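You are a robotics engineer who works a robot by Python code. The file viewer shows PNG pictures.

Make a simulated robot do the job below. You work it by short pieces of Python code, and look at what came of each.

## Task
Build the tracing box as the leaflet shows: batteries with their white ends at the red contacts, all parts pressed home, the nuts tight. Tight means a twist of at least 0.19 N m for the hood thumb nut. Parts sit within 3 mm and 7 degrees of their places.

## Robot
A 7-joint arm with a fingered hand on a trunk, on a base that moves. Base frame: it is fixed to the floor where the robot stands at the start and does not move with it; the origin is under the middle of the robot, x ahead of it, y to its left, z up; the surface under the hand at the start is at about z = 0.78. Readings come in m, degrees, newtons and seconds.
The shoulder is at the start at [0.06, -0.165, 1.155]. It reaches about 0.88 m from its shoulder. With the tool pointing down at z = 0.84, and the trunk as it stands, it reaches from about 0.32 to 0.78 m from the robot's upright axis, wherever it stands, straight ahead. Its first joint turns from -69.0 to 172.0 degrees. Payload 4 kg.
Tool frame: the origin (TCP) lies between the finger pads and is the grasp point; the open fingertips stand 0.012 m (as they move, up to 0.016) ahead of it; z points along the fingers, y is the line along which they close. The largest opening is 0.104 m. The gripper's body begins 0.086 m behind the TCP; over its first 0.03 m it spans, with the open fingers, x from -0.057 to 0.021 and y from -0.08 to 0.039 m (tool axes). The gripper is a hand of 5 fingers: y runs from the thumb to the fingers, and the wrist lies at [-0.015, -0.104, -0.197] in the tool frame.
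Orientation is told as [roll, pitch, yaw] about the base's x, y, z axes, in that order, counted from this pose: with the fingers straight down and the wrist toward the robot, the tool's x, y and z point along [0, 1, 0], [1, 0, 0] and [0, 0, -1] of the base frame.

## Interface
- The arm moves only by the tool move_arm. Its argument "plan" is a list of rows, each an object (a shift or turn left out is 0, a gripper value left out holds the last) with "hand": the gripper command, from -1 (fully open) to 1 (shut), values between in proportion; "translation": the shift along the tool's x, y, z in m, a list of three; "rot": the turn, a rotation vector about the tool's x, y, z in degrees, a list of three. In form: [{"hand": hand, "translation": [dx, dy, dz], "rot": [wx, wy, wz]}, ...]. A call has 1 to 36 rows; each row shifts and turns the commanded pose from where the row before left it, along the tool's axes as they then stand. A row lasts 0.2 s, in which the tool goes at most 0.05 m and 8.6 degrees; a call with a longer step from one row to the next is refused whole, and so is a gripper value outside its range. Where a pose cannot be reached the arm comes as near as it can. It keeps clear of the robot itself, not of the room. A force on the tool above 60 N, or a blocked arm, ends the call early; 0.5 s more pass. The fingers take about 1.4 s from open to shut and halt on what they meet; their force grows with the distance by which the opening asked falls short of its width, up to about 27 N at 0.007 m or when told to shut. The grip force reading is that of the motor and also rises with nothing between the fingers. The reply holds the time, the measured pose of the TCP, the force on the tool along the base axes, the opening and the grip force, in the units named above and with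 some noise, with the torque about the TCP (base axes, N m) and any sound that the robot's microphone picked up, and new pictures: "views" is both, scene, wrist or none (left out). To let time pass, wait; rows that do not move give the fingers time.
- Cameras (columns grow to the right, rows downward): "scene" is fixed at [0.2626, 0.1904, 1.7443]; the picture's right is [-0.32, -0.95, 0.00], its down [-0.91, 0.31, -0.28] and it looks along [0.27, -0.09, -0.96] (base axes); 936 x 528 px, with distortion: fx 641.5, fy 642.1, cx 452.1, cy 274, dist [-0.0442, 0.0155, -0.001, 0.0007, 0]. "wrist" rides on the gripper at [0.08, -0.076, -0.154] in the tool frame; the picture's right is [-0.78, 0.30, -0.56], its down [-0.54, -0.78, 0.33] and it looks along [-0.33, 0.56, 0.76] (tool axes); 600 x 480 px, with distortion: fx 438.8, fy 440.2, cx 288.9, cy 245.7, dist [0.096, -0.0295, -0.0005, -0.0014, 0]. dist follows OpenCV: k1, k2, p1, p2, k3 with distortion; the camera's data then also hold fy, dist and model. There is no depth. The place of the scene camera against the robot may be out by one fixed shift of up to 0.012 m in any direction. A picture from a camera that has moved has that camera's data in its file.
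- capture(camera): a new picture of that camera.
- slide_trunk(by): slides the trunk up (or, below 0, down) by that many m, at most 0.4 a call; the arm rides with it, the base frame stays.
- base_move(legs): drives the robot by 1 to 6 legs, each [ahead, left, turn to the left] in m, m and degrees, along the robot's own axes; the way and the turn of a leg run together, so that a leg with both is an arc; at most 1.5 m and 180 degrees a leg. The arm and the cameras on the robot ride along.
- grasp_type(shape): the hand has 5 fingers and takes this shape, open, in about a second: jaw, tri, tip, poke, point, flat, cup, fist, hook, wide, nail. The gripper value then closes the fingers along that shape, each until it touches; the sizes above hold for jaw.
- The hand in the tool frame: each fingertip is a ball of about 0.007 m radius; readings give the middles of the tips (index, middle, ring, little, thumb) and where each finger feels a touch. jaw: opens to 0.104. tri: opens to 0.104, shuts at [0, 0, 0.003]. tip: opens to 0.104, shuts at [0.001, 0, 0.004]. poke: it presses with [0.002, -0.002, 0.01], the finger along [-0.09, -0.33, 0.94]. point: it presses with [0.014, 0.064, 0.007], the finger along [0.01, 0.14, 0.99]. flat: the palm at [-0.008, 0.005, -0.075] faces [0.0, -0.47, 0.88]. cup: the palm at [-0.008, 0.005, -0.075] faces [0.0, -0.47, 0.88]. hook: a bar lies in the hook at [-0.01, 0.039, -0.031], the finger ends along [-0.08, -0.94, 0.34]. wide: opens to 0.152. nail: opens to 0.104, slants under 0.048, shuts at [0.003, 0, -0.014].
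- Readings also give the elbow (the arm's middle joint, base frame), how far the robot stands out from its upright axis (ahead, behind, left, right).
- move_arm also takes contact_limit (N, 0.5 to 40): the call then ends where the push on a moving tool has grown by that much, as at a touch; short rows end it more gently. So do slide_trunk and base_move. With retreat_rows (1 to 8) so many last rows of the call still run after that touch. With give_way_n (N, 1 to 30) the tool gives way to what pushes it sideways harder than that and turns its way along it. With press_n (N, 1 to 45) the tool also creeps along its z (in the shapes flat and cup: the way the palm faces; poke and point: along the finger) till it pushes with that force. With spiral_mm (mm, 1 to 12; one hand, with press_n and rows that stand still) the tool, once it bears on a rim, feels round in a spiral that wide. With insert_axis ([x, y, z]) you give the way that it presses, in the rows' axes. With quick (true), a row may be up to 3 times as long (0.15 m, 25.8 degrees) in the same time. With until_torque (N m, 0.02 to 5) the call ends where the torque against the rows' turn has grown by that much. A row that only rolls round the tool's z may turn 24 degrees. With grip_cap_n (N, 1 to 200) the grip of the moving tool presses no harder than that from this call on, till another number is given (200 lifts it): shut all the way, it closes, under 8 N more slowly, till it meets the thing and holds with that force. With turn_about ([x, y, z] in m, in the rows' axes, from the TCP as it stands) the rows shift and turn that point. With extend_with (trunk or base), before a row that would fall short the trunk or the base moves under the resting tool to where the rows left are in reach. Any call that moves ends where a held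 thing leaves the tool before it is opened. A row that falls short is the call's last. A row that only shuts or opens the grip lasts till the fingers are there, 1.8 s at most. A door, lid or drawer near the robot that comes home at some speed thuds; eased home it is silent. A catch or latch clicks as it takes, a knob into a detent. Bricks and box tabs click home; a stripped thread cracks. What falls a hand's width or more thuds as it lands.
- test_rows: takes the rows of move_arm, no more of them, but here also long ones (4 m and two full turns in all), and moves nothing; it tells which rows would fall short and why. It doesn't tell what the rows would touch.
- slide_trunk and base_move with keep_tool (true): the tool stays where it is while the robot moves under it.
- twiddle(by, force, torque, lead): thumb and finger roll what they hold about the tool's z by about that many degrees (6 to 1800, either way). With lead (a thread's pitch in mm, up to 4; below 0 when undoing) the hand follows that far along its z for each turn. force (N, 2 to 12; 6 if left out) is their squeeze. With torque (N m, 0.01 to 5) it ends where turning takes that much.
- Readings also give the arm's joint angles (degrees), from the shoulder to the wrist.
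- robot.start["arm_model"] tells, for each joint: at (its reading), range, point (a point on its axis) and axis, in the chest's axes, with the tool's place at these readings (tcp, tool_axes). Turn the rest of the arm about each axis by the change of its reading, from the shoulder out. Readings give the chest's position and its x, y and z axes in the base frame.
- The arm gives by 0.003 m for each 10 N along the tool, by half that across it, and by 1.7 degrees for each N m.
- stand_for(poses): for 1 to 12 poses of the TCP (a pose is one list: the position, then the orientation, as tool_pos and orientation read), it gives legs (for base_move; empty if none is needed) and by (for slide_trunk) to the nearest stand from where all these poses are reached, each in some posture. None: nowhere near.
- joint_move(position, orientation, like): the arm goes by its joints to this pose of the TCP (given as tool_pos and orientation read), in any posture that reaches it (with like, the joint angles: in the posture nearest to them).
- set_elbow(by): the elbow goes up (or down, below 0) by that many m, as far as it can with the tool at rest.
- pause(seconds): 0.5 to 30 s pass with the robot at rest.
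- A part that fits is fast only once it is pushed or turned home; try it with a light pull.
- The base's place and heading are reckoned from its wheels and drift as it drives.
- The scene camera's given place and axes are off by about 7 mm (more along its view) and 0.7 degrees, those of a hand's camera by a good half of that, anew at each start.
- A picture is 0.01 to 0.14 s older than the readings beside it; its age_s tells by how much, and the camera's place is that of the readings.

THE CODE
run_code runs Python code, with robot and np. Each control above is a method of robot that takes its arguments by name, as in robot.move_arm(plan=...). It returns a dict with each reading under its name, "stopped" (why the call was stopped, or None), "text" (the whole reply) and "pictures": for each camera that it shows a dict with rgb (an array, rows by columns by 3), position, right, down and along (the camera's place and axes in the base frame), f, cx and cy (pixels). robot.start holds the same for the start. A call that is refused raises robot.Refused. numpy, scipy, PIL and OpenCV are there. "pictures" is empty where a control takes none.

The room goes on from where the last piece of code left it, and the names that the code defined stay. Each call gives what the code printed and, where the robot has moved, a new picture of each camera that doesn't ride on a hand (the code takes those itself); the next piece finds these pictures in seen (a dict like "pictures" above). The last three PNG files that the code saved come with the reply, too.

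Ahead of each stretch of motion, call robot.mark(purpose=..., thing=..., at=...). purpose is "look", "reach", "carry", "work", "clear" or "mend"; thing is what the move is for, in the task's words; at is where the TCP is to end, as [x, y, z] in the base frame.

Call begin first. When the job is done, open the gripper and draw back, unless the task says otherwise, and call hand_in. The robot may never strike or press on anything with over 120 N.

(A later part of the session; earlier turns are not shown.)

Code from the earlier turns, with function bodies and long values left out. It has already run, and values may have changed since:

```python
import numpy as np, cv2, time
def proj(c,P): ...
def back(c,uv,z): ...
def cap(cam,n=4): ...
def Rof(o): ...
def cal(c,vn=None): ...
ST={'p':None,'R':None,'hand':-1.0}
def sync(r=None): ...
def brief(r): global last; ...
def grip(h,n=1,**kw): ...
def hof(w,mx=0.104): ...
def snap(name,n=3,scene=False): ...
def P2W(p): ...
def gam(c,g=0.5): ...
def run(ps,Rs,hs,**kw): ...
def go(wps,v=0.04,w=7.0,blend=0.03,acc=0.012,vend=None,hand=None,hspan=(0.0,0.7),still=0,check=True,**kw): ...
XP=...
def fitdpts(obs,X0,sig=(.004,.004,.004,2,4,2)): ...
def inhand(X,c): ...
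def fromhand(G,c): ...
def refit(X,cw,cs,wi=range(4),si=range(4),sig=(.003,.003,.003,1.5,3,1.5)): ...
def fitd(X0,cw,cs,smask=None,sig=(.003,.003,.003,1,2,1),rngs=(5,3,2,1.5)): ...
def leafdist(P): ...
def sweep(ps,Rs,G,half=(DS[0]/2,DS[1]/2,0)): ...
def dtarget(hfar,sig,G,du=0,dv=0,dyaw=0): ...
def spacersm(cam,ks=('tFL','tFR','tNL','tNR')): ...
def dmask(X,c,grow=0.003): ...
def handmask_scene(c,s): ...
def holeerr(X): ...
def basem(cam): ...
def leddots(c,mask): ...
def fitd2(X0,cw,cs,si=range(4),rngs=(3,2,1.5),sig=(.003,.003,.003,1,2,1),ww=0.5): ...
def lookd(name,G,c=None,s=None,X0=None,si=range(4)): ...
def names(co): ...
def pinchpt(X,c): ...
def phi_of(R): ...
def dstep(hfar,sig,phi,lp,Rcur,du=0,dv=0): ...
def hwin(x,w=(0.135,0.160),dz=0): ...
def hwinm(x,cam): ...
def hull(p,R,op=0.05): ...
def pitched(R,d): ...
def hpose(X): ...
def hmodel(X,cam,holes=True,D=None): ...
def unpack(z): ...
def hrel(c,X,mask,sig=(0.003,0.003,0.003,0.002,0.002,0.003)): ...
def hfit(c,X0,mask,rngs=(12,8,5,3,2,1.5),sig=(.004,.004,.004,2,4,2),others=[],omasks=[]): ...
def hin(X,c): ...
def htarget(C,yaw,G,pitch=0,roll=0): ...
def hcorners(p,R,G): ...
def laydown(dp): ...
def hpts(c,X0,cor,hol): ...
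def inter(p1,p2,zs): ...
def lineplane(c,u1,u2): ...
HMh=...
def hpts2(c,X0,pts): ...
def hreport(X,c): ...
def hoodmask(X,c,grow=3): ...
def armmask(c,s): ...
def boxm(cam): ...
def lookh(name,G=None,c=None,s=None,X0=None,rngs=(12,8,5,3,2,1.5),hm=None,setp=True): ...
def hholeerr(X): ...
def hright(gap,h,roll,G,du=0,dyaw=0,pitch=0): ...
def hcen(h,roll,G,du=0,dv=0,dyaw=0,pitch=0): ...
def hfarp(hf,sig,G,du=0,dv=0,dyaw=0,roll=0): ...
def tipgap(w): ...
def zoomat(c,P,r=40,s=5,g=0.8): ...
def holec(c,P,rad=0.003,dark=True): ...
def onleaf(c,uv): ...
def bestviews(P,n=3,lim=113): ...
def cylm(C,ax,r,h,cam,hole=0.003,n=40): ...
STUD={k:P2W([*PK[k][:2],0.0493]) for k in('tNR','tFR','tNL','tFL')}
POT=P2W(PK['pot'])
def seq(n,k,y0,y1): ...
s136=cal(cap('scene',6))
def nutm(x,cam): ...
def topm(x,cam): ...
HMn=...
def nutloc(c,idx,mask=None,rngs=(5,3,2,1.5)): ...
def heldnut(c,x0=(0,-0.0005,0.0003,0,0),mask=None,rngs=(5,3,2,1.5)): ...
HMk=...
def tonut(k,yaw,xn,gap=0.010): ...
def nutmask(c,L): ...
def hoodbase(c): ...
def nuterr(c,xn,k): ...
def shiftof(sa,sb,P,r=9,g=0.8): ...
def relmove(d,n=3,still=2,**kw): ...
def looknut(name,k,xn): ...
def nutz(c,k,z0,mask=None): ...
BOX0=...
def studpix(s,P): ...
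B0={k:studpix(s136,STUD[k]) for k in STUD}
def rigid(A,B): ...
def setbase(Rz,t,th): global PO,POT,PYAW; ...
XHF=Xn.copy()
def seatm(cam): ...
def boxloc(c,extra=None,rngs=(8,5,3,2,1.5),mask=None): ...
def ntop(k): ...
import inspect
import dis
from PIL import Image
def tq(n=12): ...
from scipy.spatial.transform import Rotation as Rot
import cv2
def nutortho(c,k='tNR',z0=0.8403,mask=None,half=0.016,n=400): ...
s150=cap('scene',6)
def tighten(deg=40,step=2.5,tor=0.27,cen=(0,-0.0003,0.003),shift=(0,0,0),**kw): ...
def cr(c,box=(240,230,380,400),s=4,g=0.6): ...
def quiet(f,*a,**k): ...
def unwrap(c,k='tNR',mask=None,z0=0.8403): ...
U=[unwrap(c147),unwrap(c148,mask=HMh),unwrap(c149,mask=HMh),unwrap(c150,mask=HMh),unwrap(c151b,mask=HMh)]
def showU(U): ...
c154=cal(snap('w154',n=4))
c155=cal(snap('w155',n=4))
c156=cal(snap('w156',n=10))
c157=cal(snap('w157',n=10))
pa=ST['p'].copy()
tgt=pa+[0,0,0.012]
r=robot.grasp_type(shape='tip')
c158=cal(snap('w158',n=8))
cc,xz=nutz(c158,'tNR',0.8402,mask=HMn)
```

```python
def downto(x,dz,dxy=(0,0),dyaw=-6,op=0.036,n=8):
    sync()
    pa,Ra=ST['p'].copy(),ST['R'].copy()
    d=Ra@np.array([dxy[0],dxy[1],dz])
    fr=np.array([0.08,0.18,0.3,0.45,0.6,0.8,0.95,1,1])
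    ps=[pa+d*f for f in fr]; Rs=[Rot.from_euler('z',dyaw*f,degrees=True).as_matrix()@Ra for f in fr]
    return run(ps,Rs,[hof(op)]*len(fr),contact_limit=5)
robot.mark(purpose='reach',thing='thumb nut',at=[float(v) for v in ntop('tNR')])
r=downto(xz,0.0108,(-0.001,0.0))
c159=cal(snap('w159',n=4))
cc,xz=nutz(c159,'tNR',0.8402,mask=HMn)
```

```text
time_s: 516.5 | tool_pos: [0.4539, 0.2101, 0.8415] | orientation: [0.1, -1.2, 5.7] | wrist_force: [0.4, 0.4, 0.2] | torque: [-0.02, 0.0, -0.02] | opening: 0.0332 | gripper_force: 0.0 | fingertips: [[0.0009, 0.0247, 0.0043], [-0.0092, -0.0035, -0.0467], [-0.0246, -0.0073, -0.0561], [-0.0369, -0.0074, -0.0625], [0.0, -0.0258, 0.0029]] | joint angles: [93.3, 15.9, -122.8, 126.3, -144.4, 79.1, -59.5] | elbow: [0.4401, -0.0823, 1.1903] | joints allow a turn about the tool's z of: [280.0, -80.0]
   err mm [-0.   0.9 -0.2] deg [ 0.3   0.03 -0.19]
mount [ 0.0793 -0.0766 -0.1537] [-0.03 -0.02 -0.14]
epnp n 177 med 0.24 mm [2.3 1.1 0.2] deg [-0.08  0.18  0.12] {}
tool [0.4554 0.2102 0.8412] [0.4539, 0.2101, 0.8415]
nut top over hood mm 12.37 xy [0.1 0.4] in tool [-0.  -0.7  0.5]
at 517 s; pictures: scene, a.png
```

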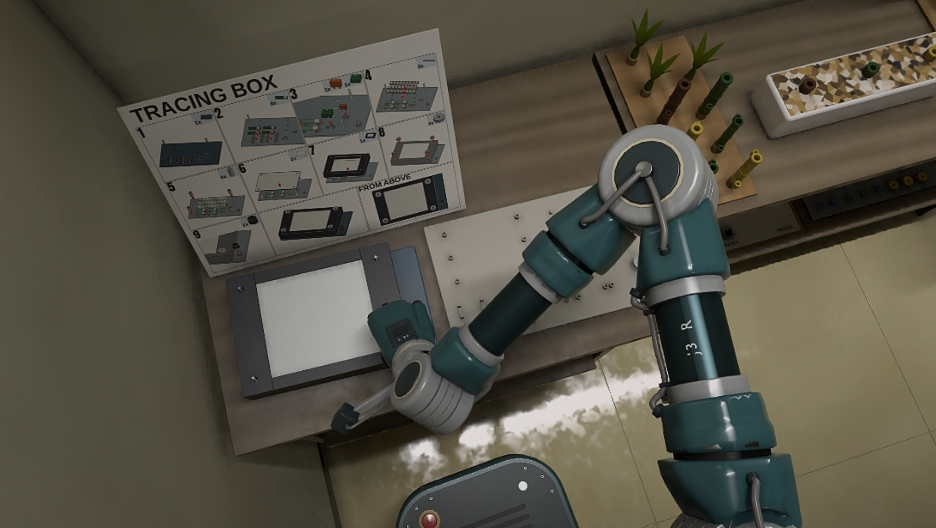

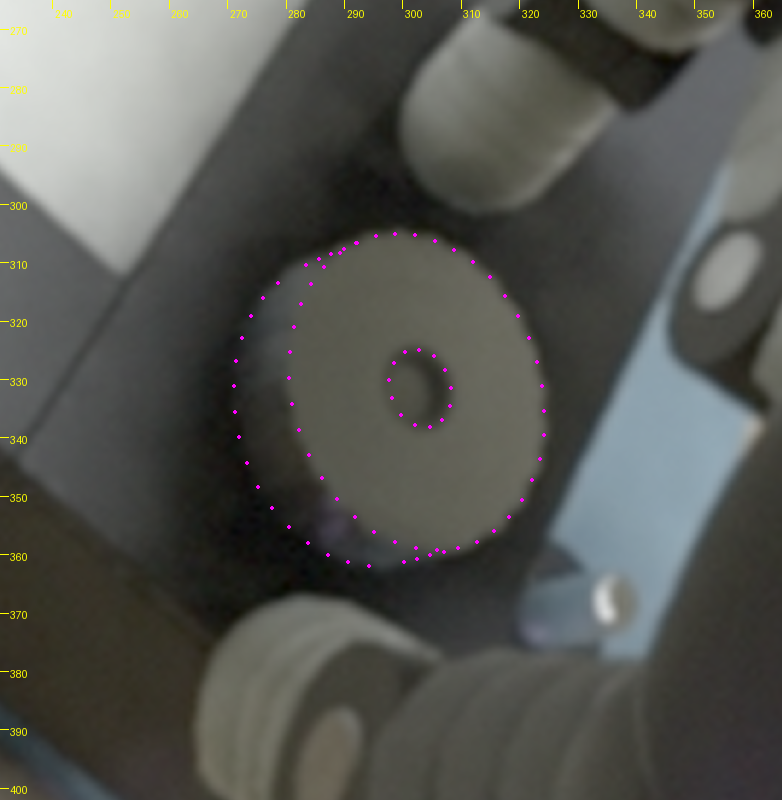

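```python
robot.mark(purpose='work',thing='thumb nut',at=[float(v) for v in ntop('tNR')])
sync()
r=grip(1,3,grip_cap_n=200)
print(last['fingertips'],last.get('touch'))
r=tighten(32,8,0.20,cen=(0.0,-0.0005,0.003))
print(last['stopped'])
c160=cal(snap('w160',n=8))
cc,xz=nutz(c160,'tNR',0.8402,mask=HMk)
showU([unwrap(c159,mask=HMn),unwrap(c160,mask=HMk)])
```

```text
time_s: 518.3 | tool_pos: [0.454, 0.21, 0.8411] | orientation: [0.1, -1.2, 5.9] | wrist_force: [0.6, 0.6, -0.9] | mean force: [0.64, 0.1, 0.13] | torque: [0.0, -0.01, 0.01] | opening: 0.0154 | gripper_force: 27.4 | fingertips: [[0.0001, 0.016, 0.0035], [-0.0081, -0.0047, -0.0549], [-0.0247, -0.0063, -0.0628], [-0.0366, -0.0082, -0.0676], [-0.0011, -0.0163, 0.0031]] | touch: [[-0.0001, 0.0113, 0.004], -, -, -, [-0.0001, -0.0118, 0.0027]] | joint angles: [93.3, 15.9, -122.8, 126.3, -144.5, 79.1, -59.5] | elbow: [0.4393, -0.0833, 1.1892] | joints allow a turn about the tool's z of: [280.0, -80.0]
   err mm [ 0.1 -0.1 -0.4] deg [0.  0.  0.2]
[[0.0001, 0.016, 0.0035], [-0.0081, -0.0047, -0.0549], [-0.0247, -0.0063, -0.0628], [-0.0366, -0.0082, -0.0676], [-0.0011, -0.0163, 0.0031]] [[-0.0001, 0.0113, 0.004], None, None, None, [-0.0001, -0.0118, 0.0027]]
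time_s: 519.6 | tool_pos: [0.4553, 0.21, 0.8425] | orientation: [-0.1, -1.4, -25.9] | wrist_force: [3.3, 1.9, 0.0] | torque: [0.01, -0.05, 0.2] | opening: 0.0144 | gripper_force: 26.8 | fingertips: [[0.0001, 0.016, 0.0035], [-0.0094, -0.0018, -0.0585], [-0.0251, -0.0042, -0.066], [-0.0367, -0.0049, -0.0713], [-0.0047, -0.0159, 0.0016]] | touch: [[0.0, 0.012, 0.0047], -, -, -, [-0.0043, -0.0122, 0.0037]] | joint angles: [86.7, 8.6, -114.6, 118.3, -130.0, 100.0, -38.5] | elbow: [0.4451, -0.0344, 1.1514] | joints allow a turn about the tool's z of: [250.0, -110.0]
   err mm [1.3 0.2 1.4] deg [-0.27 -0.09  0.2 ]
None
mount [ 0.0813 -0.0759 -0.1542] [ 0.07 -0.07  0.08]
epnp n 172 med 0.34 mm [ 0.1 -0.6 -2.2] deg [-0.48  0.12  0.01] {}
tool [0.4561 0.2107 0.8402] [0.4553, 0.21, 0.8425]
nut top over hood mm 11.51 xy [0.3 0.2] in tool [-1.2 -0.7  0.4]
phase 3.1317609295304103 amp 0.021077766472510983 [0.45474356 0.21013175 0.84065078]
phase 13.076791198684884 amp 0.01011123099482754 [0.45492779 0.20991317 0.83978727]
at 520 s; pictures: scene, a.png, o.png
```

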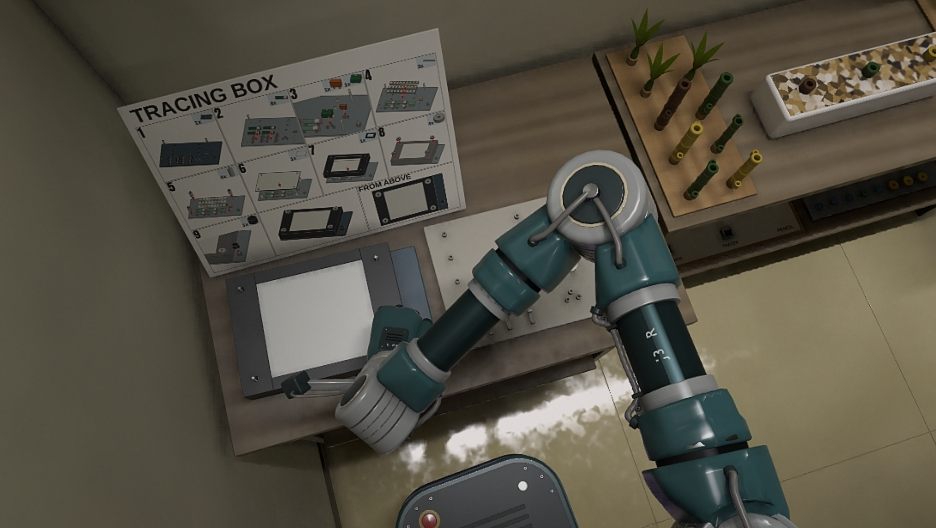

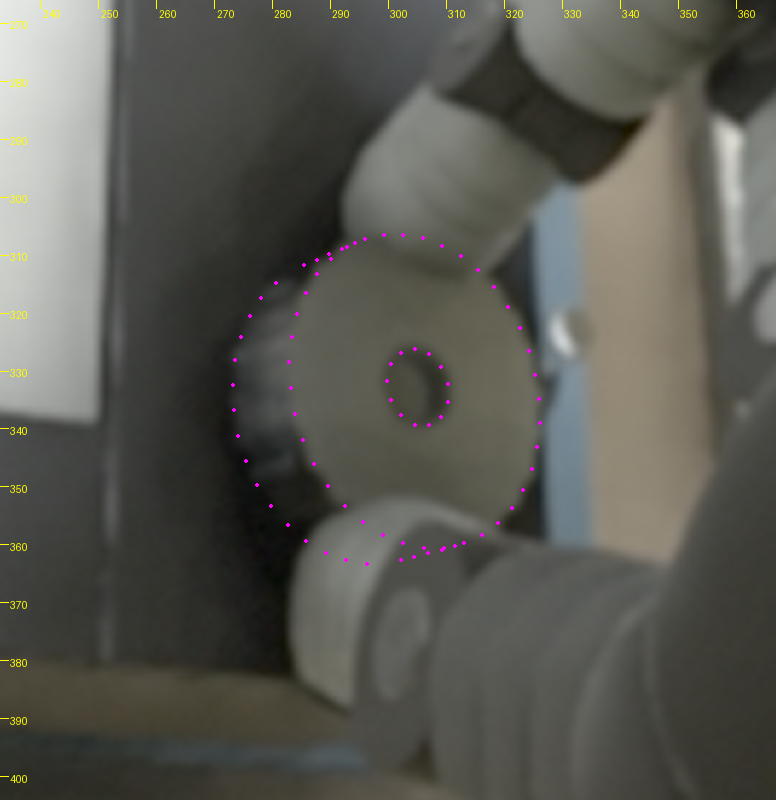

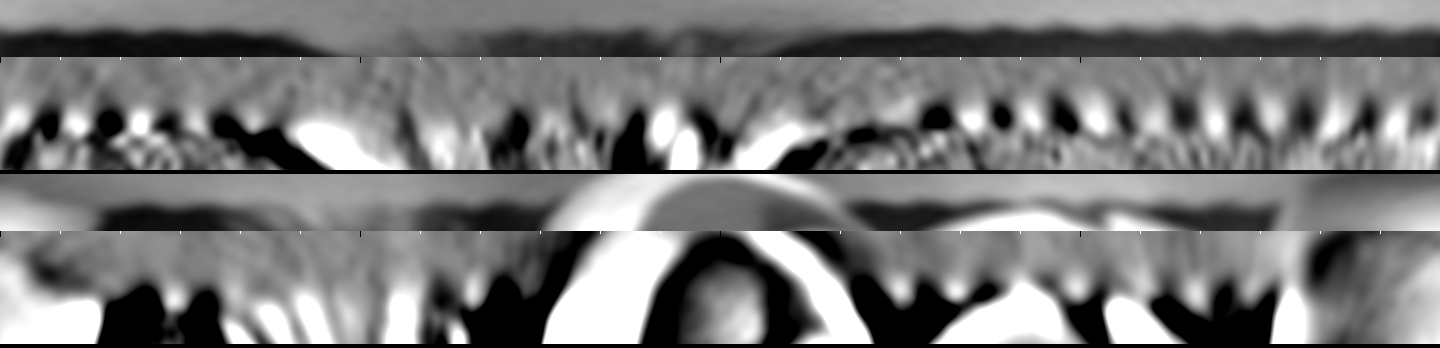

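```python
r=tighten(18,6,0.08,cen=(-0.001,-0.0005,0.003))
print(last['stopped'])
c161=cal(snap('w161',n=8))
cc,xz=nutz(c161,'tNR',0.8402,mask=HMk)
showU([unwrap(c160,mask=HMk),unwrap(c161,mask=HMk)])
```

```text
time_s: 520.6 | tool_pos: [0.4547, 0.2098, 0.8408] | orientation: [0.3, -1.6, -44.0] | wrist_force: [3.0, -0.6, -0.2] | torque: [-0.05, -0.01, 0.19] | opening: 0.0145 | gripper_force: 27.1 | fingertips: [[0.0001, 0.016, 0.0035], [-0.0094, -0.0018, -0.0585], [-0.0251, -0.0042, -0.066], [-0.0367, -0.0049, -0.0713], [-0.0019, -0.0161, 0.0031]] | touch: [[0.0, 0.0118, 0.0044], -, -, -, [-0.0021, -0.0121, 0.0036]] | joint angles: [84.6, 4.9, -112.8, 111.6, -120.9, 105.8, -25.1] | elbow: [0.4449, -0.014, 1.1467] | joints allow a turn about the tool's z of: [230.0, -130.0]
   err mm [-0.8  0.1 -1.7] deg [ 0.15 -0.42 -0.09]
None
mount [ 0.0793 -0.0758 -0.1559] [-0.04 -0.08 -0.13]
epnp n 192 med 0.30 mm [ 1.   0.2 -1.7] deg [-0.45  0.15  0.68] {}
tool [0.455  0.2095 0.8406] [0.4547, 0.2098, 0.8408]
nut top over hood mm 11.48 xy [0.1 0.1] in tool [ 0.1 -0.4  0.8]
phase 13.076785912486569 amp 0.010111241479319187 [0.4549278  0.20991317 0.83978727]
phase 10.293690533026721 amp 0.0062426502385487985 [0.45474718 0.20982675 0.83975852]
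at 521 s; pictures: scene, a.png, o.png
```

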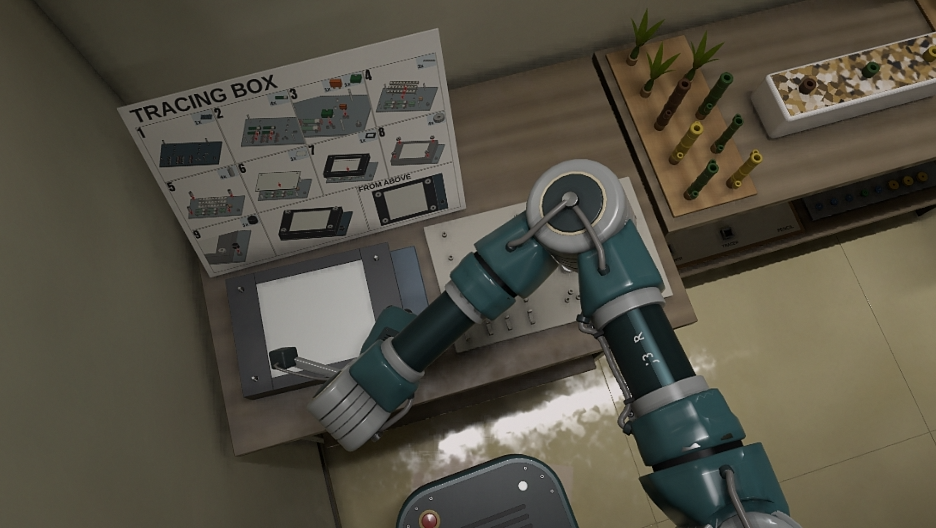

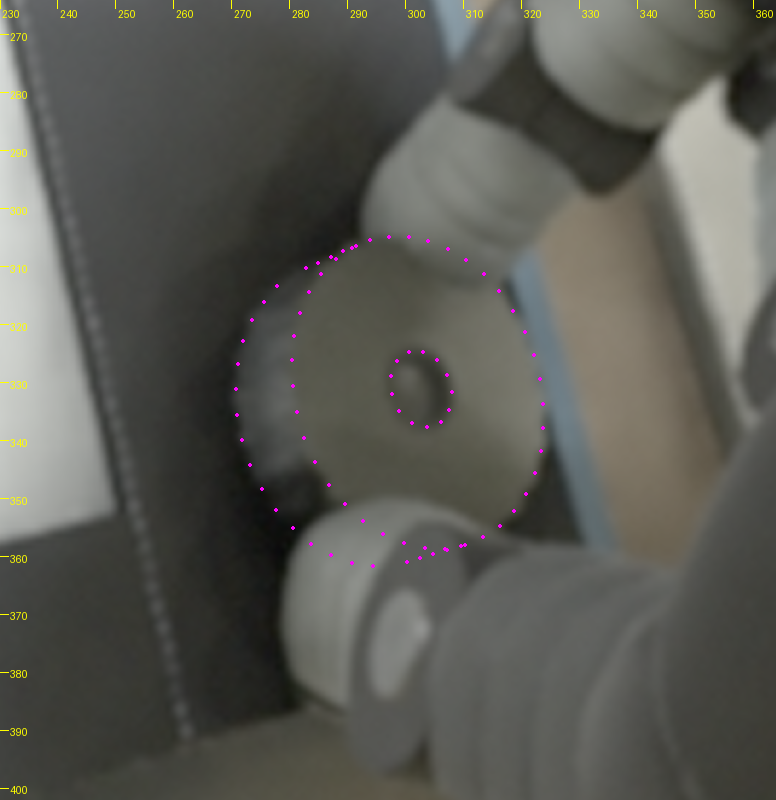

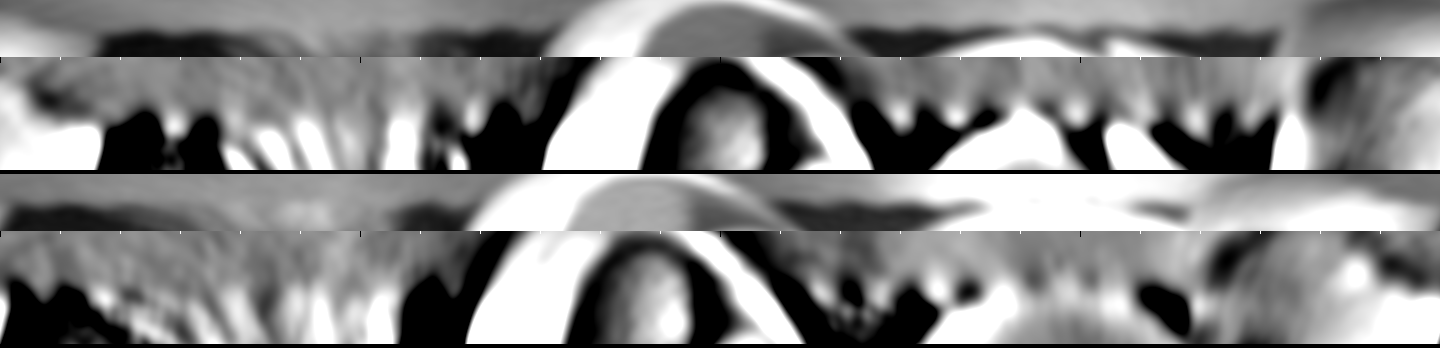

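```python
rows=[{'hand':1,'translation':[0,0,0],'rot':[0,0,11]}]*2
print(robot.test_rows(plan=rows)['text'])
r=robot.move_arm(plan=rows,until_torque=0.10); brief(r); sync(r)
print(last['stopped'])
c162=cal(snap('w162',n=10))
cc,xz=nutz(c162,'tNR',0.8402,mask=HMk)
showU([unwrap(c161,mask=HMk),unwrap(c162,mask=HMk)])
```

```text
every row is in reach
fingertips at the last pose, as now bent (base frame): [[0.461, 0.195, 0.838], [0.444, 0.208, 0.901], [0.428, 0.204, 0.908], [0.417, 0.2, 0.912], [0.444, 0.223, 0.838]]
time_s: 521.4 | tool_pos: [0.4481, 0.2098, 0.8433] | orientation: [0.2, -1.2, -65.8] | wrist_force: [-11.4, -0.3, 3.1] | torque: [0.03, 0.03, -0.03] | opening: 0.0105 | gripper_force: 0.0 | fingertips: [[0.0023, 0.0047, 0.0013], [-0.0094, -0.0018, -0.0585], [-0.0251, -0.0042, -0.066], [-0.0367, -0.0049, -0.0713], [0.0062, -0.0012, -0.0024]] | joint angles: [88.3, 0.2, -113.5, 103.7, -103.4, 105.6, -8.2] | elbow: [0.4494, 0.0114, 1.1616] | joints allow a turn about the tool's z of: [210.0, -150.0]
None
mount [ 0.0805 -0.0772 -0.1542] [0.11 0.01 0.13]
epnp n 125 med 0.20 mm [-4.3 -0.5  1.6] deg [ 0.05 -0.37 -1.25] {}
tool [0.4439 0.2105 0.8449] [0.4481, 0.2098, 0.8433]
nut top over hood mm 13.62 xy [ 0. -0.] in tool [9.6 4.9 3.2]
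phase 10.293663271304169 amp 0.006242662068186497 [0.45474719 0.20982675 0.83975852]
phase 5.271030348986245 amp 0.0003526497859990991 [0.45465624 0.20974136 0.84186802]
at 521 s; pictures: scene, a.png, o.png
```

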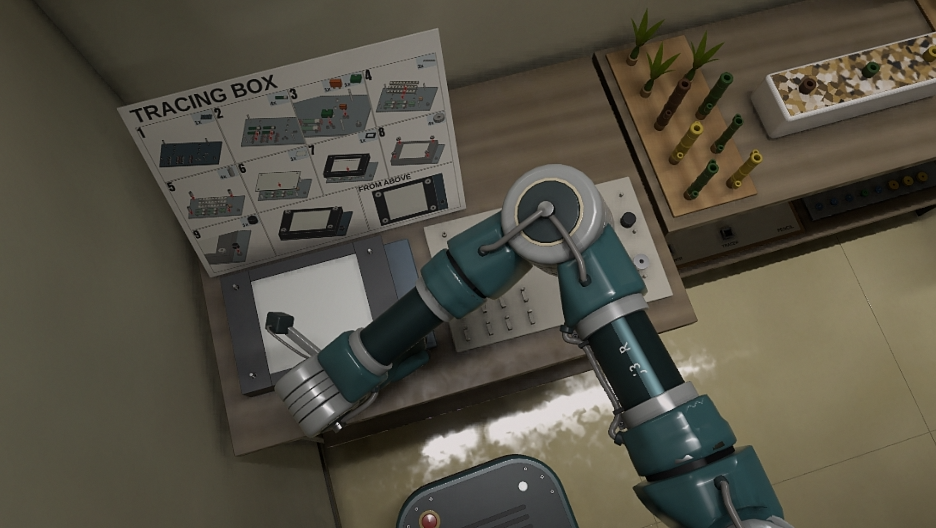

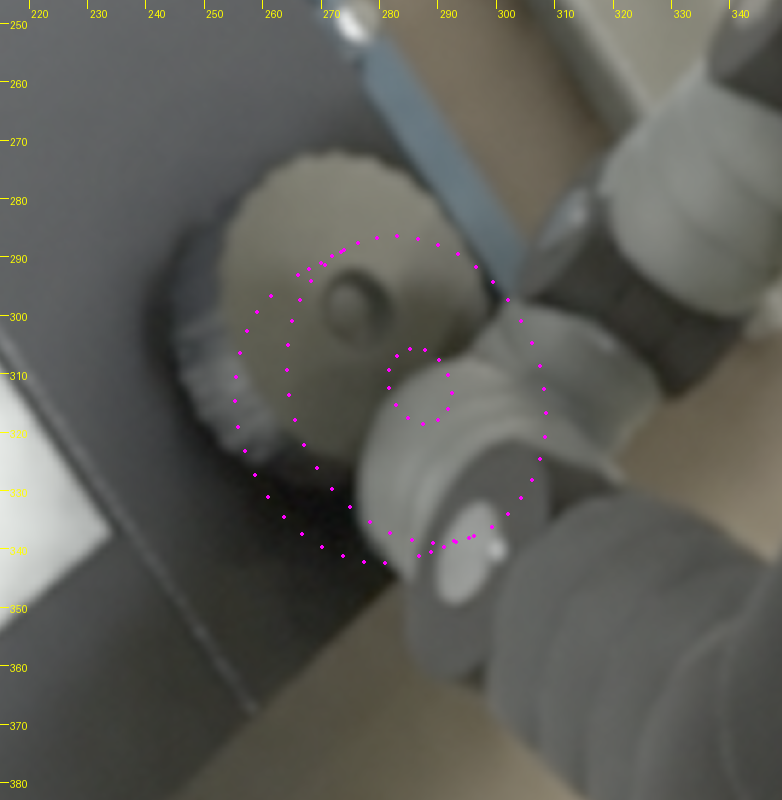

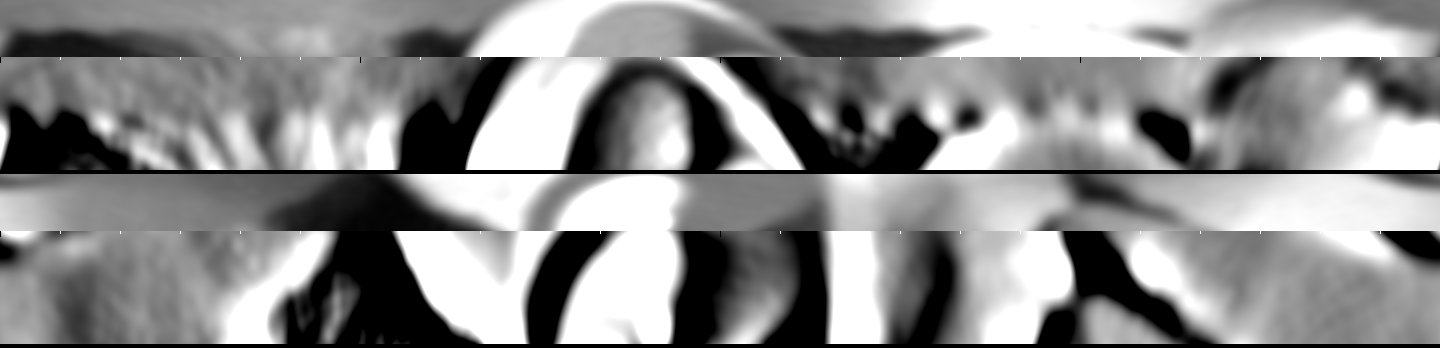

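```python
s162=cap('scene',8)
c163=cap('wrist',6)
def crs(s,box=(180,190,480,430),k=3,g=0.7):
    im=np.clip(gam(s,g)['rgb'],0,255).astype(np.uint8)
    return np.array(Image.fromarray(im).crop(box).resize(((box[2]-box[0])*k,(box[3]-box[1])*k),Image.BICUBIC))
Image.fromarray(np.vstack([crs(s150),crs(s162)])).save('o.png')
Image.fromarray(np.clip(gam(c163,0.7)['rgb'],0,255).astype(np.uint8)).resize((1200,960)).save('w.png')
```

```text
at 521 s; pictures: o.png, w.png
```

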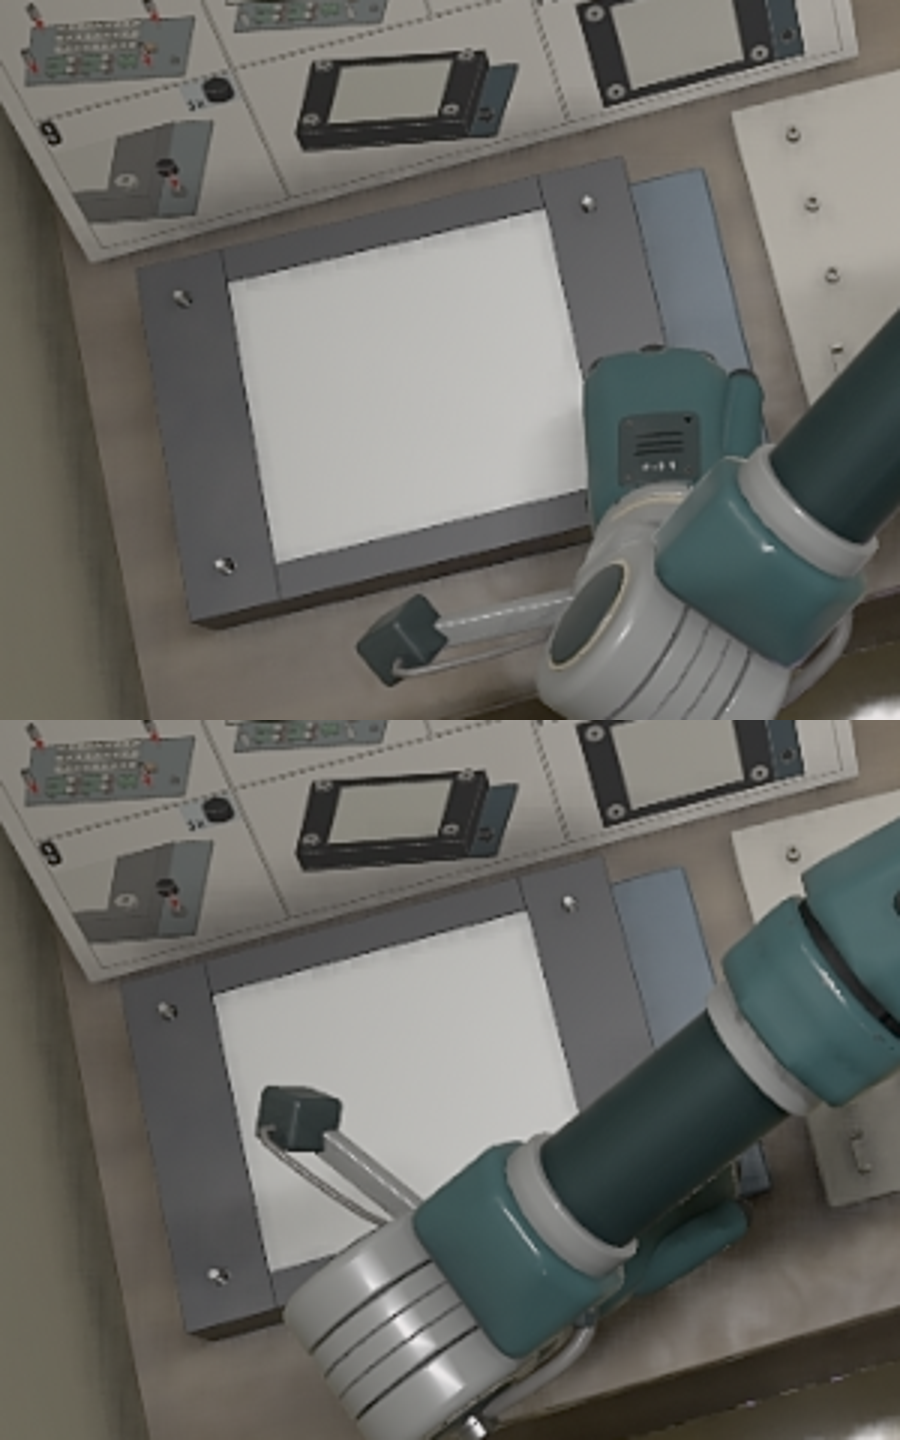

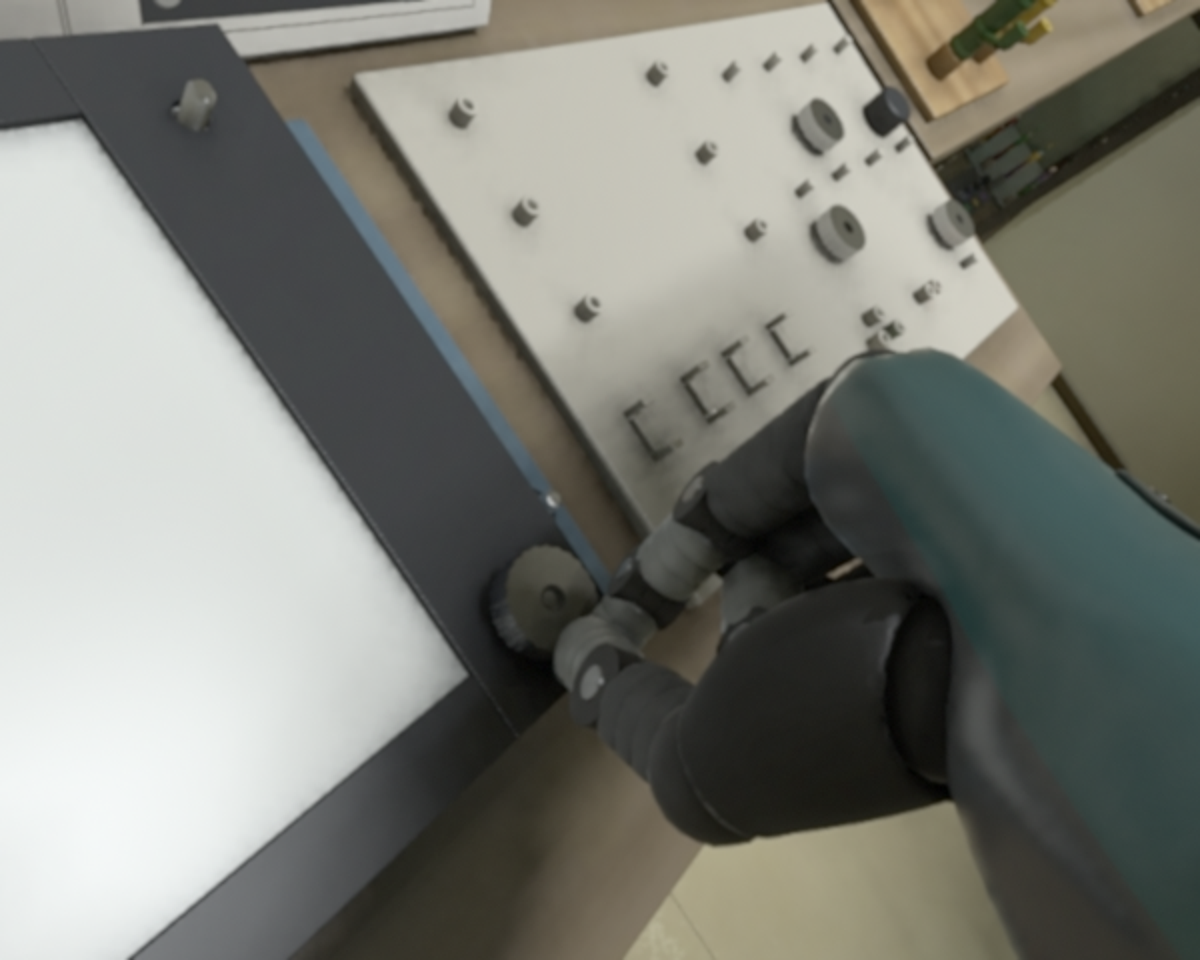

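```python
robot.mark(purpose='mend',thing='thumb nut',at=[0.462,0.212,0.856])
sync()
pa,Ra=ST['p'].copy(),ST['R'].copy()
ps=[pa+[-0.004,0,0.001],pa+[-0.008,0,0.004],pa+[-0.008,0,0.011],pa+[-0.006,0,0.017]]
r=run(ps,[Ra]*4,[1,1,hof(0.02),hof(0.036)])
s163=cap('scene',6)
print(shiftof(s136,cal(s163),STUD['tFR'],r=12),shiftof(s136,cal(s163),STUD['tFL'],r=12),shiftof(s136,cal(s163),STUD['tNL'],r=12))
print(BOX0.keys(), B0 if 'B0' in globals() else None)
```

```text
time_s: 522.2 | tool_pos: [0.4472, 0.2095, 0.8433] | orientation: [0.1, -1.4, -66.2] | wrist_force: [-3.2, -1.1, 0.9] | torque: [-0.01, 0.01, -0.05] | opening: 0.0021 | gripper_force: 27.4 | fingertips: [[0.0027, 0.0014, 0.0016], [-0.0082, -0.0035, -0.0502], [-0.0252, -0.0074, -0.0582], [-0.0366, -0.0077, -0.0632], [-0.0019, -0.0043, 0.0008]] | joint angles: [88.3, 0.2, -113.3, 104.0, -103.1, 105.9, -7.7] | elbow: [0.4494, 0.0114, 1.1616] | joints allow a turn about the tool's z of: [210.0, -150.0] | stopped in row 2: the held thing left the tool; the commanded pose is now the measured one
   err mm [  5.1  -0.3 -17. ] deg [-0.22  0.01 -0.4 ]
[-0.26 -0.17] [-1.96 -0.59] [5.63 0.76]
dict_keys(['PO', 'PYAW', 'XP', 'STUD', 'POT', 'XHF', 's']) {'tNR': array([0.45234606, 0.21035797, 0.83837245]), 'tFR': array([0.58787631, 0.1957615 , 0.83837245]), 'tNL': array([0.47530033, 0.41565983, 0.83837245]), 'tFL': array([0.61113191, 0.40086666, 0.83837245])}
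at 522 s; pictures: scene
```

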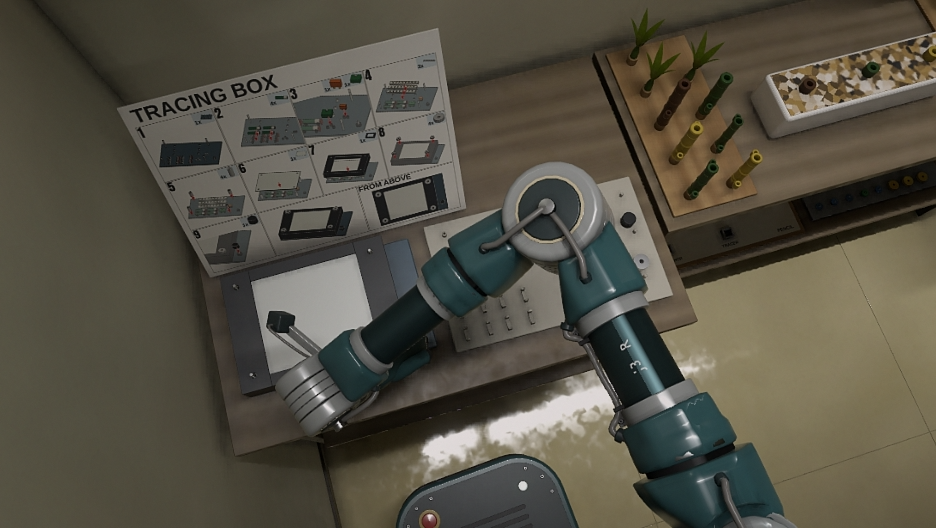

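```python
def tshift(sa,sb,P,r=6,srch=14):
    ua=proj(sa,np.array([P]))[0]
    A=cv2.getRectSubPix(gam(sa,0.8)['rgb'].astype(np.float32).mean(2),(2*r+1,2*r+1),tuple(map(float,ua)))
    ub=proj(sb,np.array([P]))[0]
    B=cv2.getRectSubPix(gam(sb,0.8)['rgb'].astype(np.float32).mean(2),(2*(r+srch)+1,2*(r+srch)+1),tuple(map(float,ub)))
    k=6
    A2=cv2.resize(A,None,fx=k,fy=k,interpolation=cv2.INTER_CUBIC); B2=cv2.resize(B,None,fx=k,fy=k,interpolation=cv2.INTER_CUBIC)
    M=cv2.matchTemplate(B2,A2,cv2.TM_CCOEFF_NORMED); _,mx,_,loc=cv2.minMaxLoc(M)
    uv=ub+np.array(loc)/k-srch
    Q=back(sb,np.array([uv]),P[2])[0]
    return Q,mx
s136c=s136; s163c=cal(s163); s150c=cal(s150)
print(s136['position'],s163c['position'],s163['position'])
for k in ['tFR','tFL','tNL']:
    P=np.r_[STUD[k][:2],0.835]
    Q,mx=tshift(s150c,s163c,P); print(k,((Q-P)*1000).round(1),round(mx,2))
# static references: mat corner/pegs, leaflet corners
for nm,P in [('leafL',[0.662,0.449,0.786]),('leafR',[0.637,0.034,0.786]),('peg',[0.6,0.075,0.797])]:
    Q,mx=tshift(s150c,s163c,np.array(P),r=9,srch=5); print(nm,((Q-P)*1000).round(1),round(mx,2))
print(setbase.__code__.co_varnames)
dis.dis(setbase)
```

```text
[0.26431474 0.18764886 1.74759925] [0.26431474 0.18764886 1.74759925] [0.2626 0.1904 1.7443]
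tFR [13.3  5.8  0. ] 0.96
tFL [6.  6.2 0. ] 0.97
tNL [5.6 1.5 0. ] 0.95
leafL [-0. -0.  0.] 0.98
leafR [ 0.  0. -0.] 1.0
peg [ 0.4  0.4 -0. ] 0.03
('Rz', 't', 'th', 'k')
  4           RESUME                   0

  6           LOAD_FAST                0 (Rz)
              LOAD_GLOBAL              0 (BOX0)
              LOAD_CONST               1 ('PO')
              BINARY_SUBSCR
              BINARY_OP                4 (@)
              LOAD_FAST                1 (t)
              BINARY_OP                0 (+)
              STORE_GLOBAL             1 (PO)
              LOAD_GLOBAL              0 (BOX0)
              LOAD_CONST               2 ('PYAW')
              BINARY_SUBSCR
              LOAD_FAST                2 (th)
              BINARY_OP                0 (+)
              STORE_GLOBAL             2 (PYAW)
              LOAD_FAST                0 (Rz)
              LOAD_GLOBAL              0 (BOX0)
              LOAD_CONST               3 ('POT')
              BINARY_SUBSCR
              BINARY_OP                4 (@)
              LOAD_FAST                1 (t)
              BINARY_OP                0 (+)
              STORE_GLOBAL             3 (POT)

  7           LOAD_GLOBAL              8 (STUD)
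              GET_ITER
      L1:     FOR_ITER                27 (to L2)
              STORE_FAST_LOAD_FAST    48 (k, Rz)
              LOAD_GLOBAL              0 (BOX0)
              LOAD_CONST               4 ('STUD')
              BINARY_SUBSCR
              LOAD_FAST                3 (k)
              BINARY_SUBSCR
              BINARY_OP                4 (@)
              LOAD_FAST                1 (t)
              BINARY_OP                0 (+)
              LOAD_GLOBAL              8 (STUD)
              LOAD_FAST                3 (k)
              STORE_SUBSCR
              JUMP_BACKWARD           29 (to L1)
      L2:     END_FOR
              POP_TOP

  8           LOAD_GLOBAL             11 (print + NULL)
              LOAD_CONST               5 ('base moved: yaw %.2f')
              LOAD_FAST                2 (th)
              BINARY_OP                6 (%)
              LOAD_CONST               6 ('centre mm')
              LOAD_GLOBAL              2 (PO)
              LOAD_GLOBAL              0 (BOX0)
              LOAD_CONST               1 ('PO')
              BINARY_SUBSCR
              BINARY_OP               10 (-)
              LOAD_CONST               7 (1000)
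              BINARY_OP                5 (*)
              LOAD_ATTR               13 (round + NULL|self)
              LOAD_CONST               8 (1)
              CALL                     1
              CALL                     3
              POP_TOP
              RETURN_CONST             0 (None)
at 522 s; pictures: none, as the robot has not moved
```

```python
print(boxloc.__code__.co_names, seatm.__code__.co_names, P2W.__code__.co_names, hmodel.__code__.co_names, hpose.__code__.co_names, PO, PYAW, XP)
def movebox(new):
    global PO,PYAW,POT,XHF
    A=np.array([STUD[k][:2] for k in new]); B=np.array([new[k][:2] for k in new])
    a=A-A.mean(0); b=B-B.mean(0)
    th=np.arctan2((a[:,0]*b[:,1]-a[:,1]*b[:,0]).sum(),(a*b).sum())
    Q=Rot.from_euler('z',th).as_matrix(); t=np.r_[B.mean(0)-Q[:2,:2]@A.mean(0),0]
    res=(A@Q[:2,:2].T+t[:2]-B)*1000
    PO0=PO.copy()
    PO=Q@PO+t; PYAW=PYAW+np.degrees(th); POT=Q@POT+t
    for k in STUD: STUD[k]=Q@STUD[k]+t
    X=XHF.copy(); X[:3]=Q@XHF[:3]+t; X[3]+=np.degrees(th); XHF=X
    print('box turned %.2f'%np.degrees(th),'centre mm',((PO-PO0)*1000).round(1),'res',res.round(1).tolist())
def trackbox(sa,sb,keys):
    new={}
    for k in keys:
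        P=np.r_[STUD[k][:2],0.835]
        Q,mx=tshift(sa,sb,P); print(k,((Q-P)*1000).round(1),round(mx,2)); new[k]=STUD[k]+(Q-P)
    return new
BOX1=dict(PO=PO.copy(),PYAW=PYAW,POT=POT.copy(),STUD={k:v.copy() for k,v in STUD.items()},XHF=XHF.copy())
movebox(trackbox(s150c,s163c,['tFR','tFL','tNL']))
print(STUD,XHF)
c163=cal(snap('w163',n=6))
cc,xz=nutz(c163,'tNR',0.8402,mask=HMk)
showU([unwrap(c161,mask=HMk) if False else U[1],unwrap(c163,mask=HMk)])
```

```text
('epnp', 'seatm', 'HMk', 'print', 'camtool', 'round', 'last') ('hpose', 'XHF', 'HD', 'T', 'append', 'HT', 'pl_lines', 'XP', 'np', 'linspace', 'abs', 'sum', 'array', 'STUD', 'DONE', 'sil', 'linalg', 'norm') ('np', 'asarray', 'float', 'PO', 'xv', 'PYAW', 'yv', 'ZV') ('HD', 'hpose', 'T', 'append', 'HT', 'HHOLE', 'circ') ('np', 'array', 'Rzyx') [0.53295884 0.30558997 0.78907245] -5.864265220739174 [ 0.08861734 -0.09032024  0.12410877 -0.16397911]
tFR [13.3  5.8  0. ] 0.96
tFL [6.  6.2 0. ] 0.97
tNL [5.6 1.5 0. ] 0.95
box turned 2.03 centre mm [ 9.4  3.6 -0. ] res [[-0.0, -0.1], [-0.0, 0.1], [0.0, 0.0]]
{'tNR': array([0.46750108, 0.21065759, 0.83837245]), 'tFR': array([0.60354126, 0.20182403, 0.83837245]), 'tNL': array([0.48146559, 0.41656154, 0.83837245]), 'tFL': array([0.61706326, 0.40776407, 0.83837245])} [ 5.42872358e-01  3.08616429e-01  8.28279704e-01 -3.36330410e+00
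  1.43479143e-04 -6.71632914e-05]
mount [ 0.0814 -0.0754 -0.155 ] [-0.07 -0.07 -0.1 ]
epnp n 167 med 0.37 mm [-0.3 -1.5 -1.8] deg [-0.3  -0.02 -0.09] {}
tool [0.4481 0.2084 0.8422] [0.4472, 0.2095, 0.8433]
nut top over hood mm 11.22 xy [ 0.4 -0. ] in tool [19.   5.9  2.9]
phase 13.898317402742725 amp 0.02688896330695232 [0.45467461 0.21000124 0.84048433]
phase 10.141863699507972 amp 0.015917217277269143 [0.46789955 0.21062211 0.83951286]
at 522 s; pictures: a.png, o.png
```

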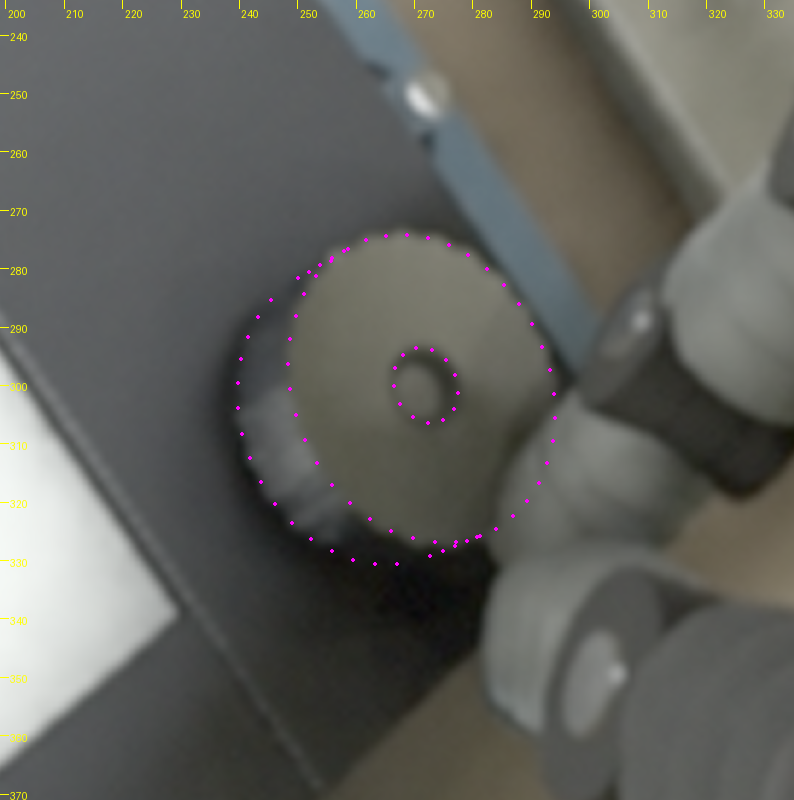

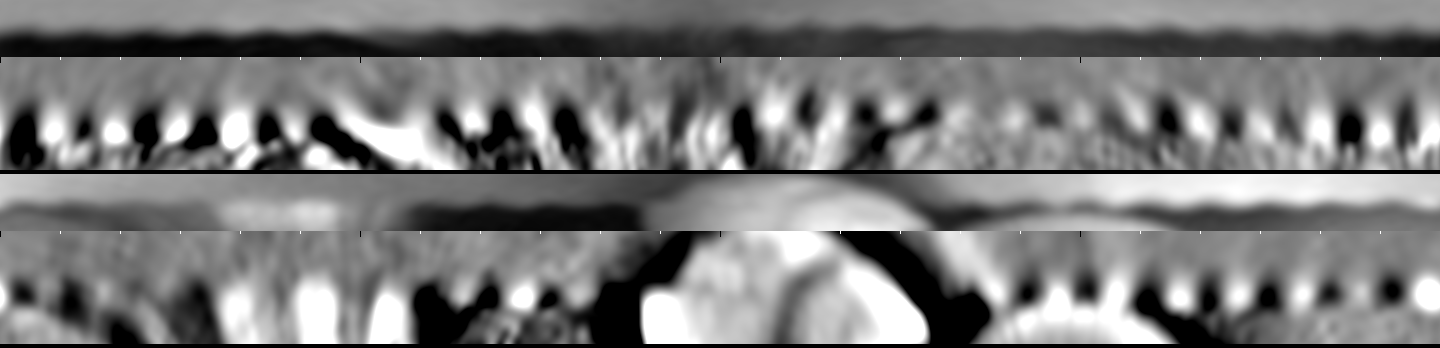

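```python
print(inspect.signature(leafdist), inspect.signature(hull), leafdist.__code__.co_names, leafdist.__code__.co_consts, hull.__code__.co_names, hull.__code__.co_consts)
for k in ['tFR','tFL','tNL']:
    for yaw in [70,60,50,40,30,20,10,0,-10,-20,-30,-40]:
        p=np.r_[STUD[k][:2],0.8405]; R=Rof([0,-1.5,yaw])
        H=hull(p,R,0.04)
        d=leafdist(H)
        camp=p+R@np.array([0.08,-0.076,-0.154])
        t=robot.stand_for(poses=[[float(p[0]),float(p[1]),float(p[2]),0,-1.5,yaw]])
        print(k,yaw,'leaf mm',np.round(np.min(d)*1000,0),'max y',H[:,1].max().round(3),'cam y',camp[1].round(3),t.get('legs'),t.get('by'))
```

```text
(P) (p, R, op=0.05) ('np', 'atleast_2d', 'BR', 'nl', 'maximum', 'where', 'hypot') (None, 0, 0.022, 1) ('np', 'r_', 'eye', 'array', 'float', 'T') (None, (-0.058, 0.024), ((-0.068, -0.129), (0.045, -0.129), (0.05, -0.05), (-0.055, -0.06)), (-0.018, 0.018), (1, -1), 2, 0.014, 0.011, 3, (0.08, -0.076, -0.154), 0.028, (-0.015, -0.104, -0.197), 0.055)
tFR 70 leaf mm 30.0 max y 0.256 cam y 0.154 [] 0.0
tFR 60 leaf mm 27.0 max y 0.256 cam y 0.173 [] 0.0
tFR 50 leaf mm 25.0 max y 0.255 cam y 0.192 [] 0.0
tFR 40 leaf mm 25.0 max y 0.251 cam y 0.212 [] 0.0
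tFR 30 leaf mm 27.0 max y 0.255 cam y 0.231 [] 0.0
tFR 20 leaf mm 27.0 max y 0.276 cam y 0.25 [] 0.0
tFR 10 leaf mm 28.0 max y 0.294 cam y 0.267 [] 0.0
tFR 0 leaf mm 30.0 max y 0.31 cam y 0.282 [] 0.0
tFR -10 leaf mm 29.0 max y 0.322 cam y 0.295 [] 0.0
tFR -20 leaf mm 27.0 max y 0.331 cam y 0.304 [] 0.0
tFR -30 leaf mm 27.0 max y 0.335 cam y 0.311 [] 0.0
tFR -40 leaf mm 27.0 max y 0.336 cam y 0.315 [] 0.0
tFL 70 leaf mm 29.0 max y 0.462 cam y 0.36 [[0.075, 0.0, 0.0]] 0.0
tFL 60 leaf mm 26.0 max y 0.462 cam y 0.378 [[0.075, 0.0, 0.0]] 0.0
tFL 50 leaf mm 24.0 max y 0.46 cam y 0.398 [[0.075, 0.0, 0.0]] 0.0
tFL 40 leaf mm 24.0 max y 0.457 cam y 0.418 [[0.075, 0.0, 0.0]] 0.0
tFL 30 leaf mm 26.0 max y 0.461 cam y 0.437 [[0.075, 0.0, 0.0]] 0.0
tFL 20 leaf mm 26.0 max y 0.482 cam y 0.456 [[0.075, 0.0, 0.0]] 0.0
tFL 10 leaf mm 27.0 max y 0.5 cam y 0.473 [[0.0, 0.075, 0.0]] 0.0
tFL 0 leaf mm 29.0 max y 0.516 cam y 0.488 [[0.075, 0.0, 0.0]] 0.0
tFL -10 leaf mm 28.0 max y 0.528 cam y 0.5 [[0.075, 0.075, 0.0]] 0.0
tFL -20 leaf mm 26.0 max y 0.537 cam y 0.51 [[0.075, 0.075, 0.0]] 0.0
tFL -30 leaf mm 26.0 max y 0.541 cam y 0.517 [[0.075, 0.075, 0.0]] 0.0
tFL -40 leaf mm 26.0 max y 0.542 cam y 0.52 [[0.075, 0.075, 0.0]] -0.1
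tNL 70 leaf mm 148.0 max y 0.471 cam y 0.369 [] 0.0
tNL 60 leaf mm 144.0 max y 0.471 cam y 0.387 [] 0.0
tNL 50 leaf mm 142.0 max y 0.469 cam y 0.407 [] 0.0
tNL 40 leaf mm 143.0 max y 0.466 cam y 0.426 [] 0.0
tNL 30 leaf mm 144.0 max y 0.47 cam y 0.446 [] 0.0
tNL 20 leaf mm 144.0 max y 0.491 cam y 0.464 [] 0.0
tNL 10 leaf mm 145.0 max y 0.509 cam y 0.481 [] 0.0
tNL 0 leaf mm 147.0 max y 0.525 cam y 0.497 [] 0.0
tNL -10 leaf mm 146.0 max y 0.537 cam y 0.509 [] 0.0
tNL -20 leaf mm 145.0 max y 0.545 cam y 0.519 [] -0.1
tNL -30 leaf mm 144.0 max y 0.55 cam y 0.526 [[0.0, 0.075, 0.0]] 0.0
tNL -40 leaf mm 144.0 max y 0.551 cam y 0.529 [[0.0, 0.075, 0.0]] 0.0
at 522 s; pictures: scene
```

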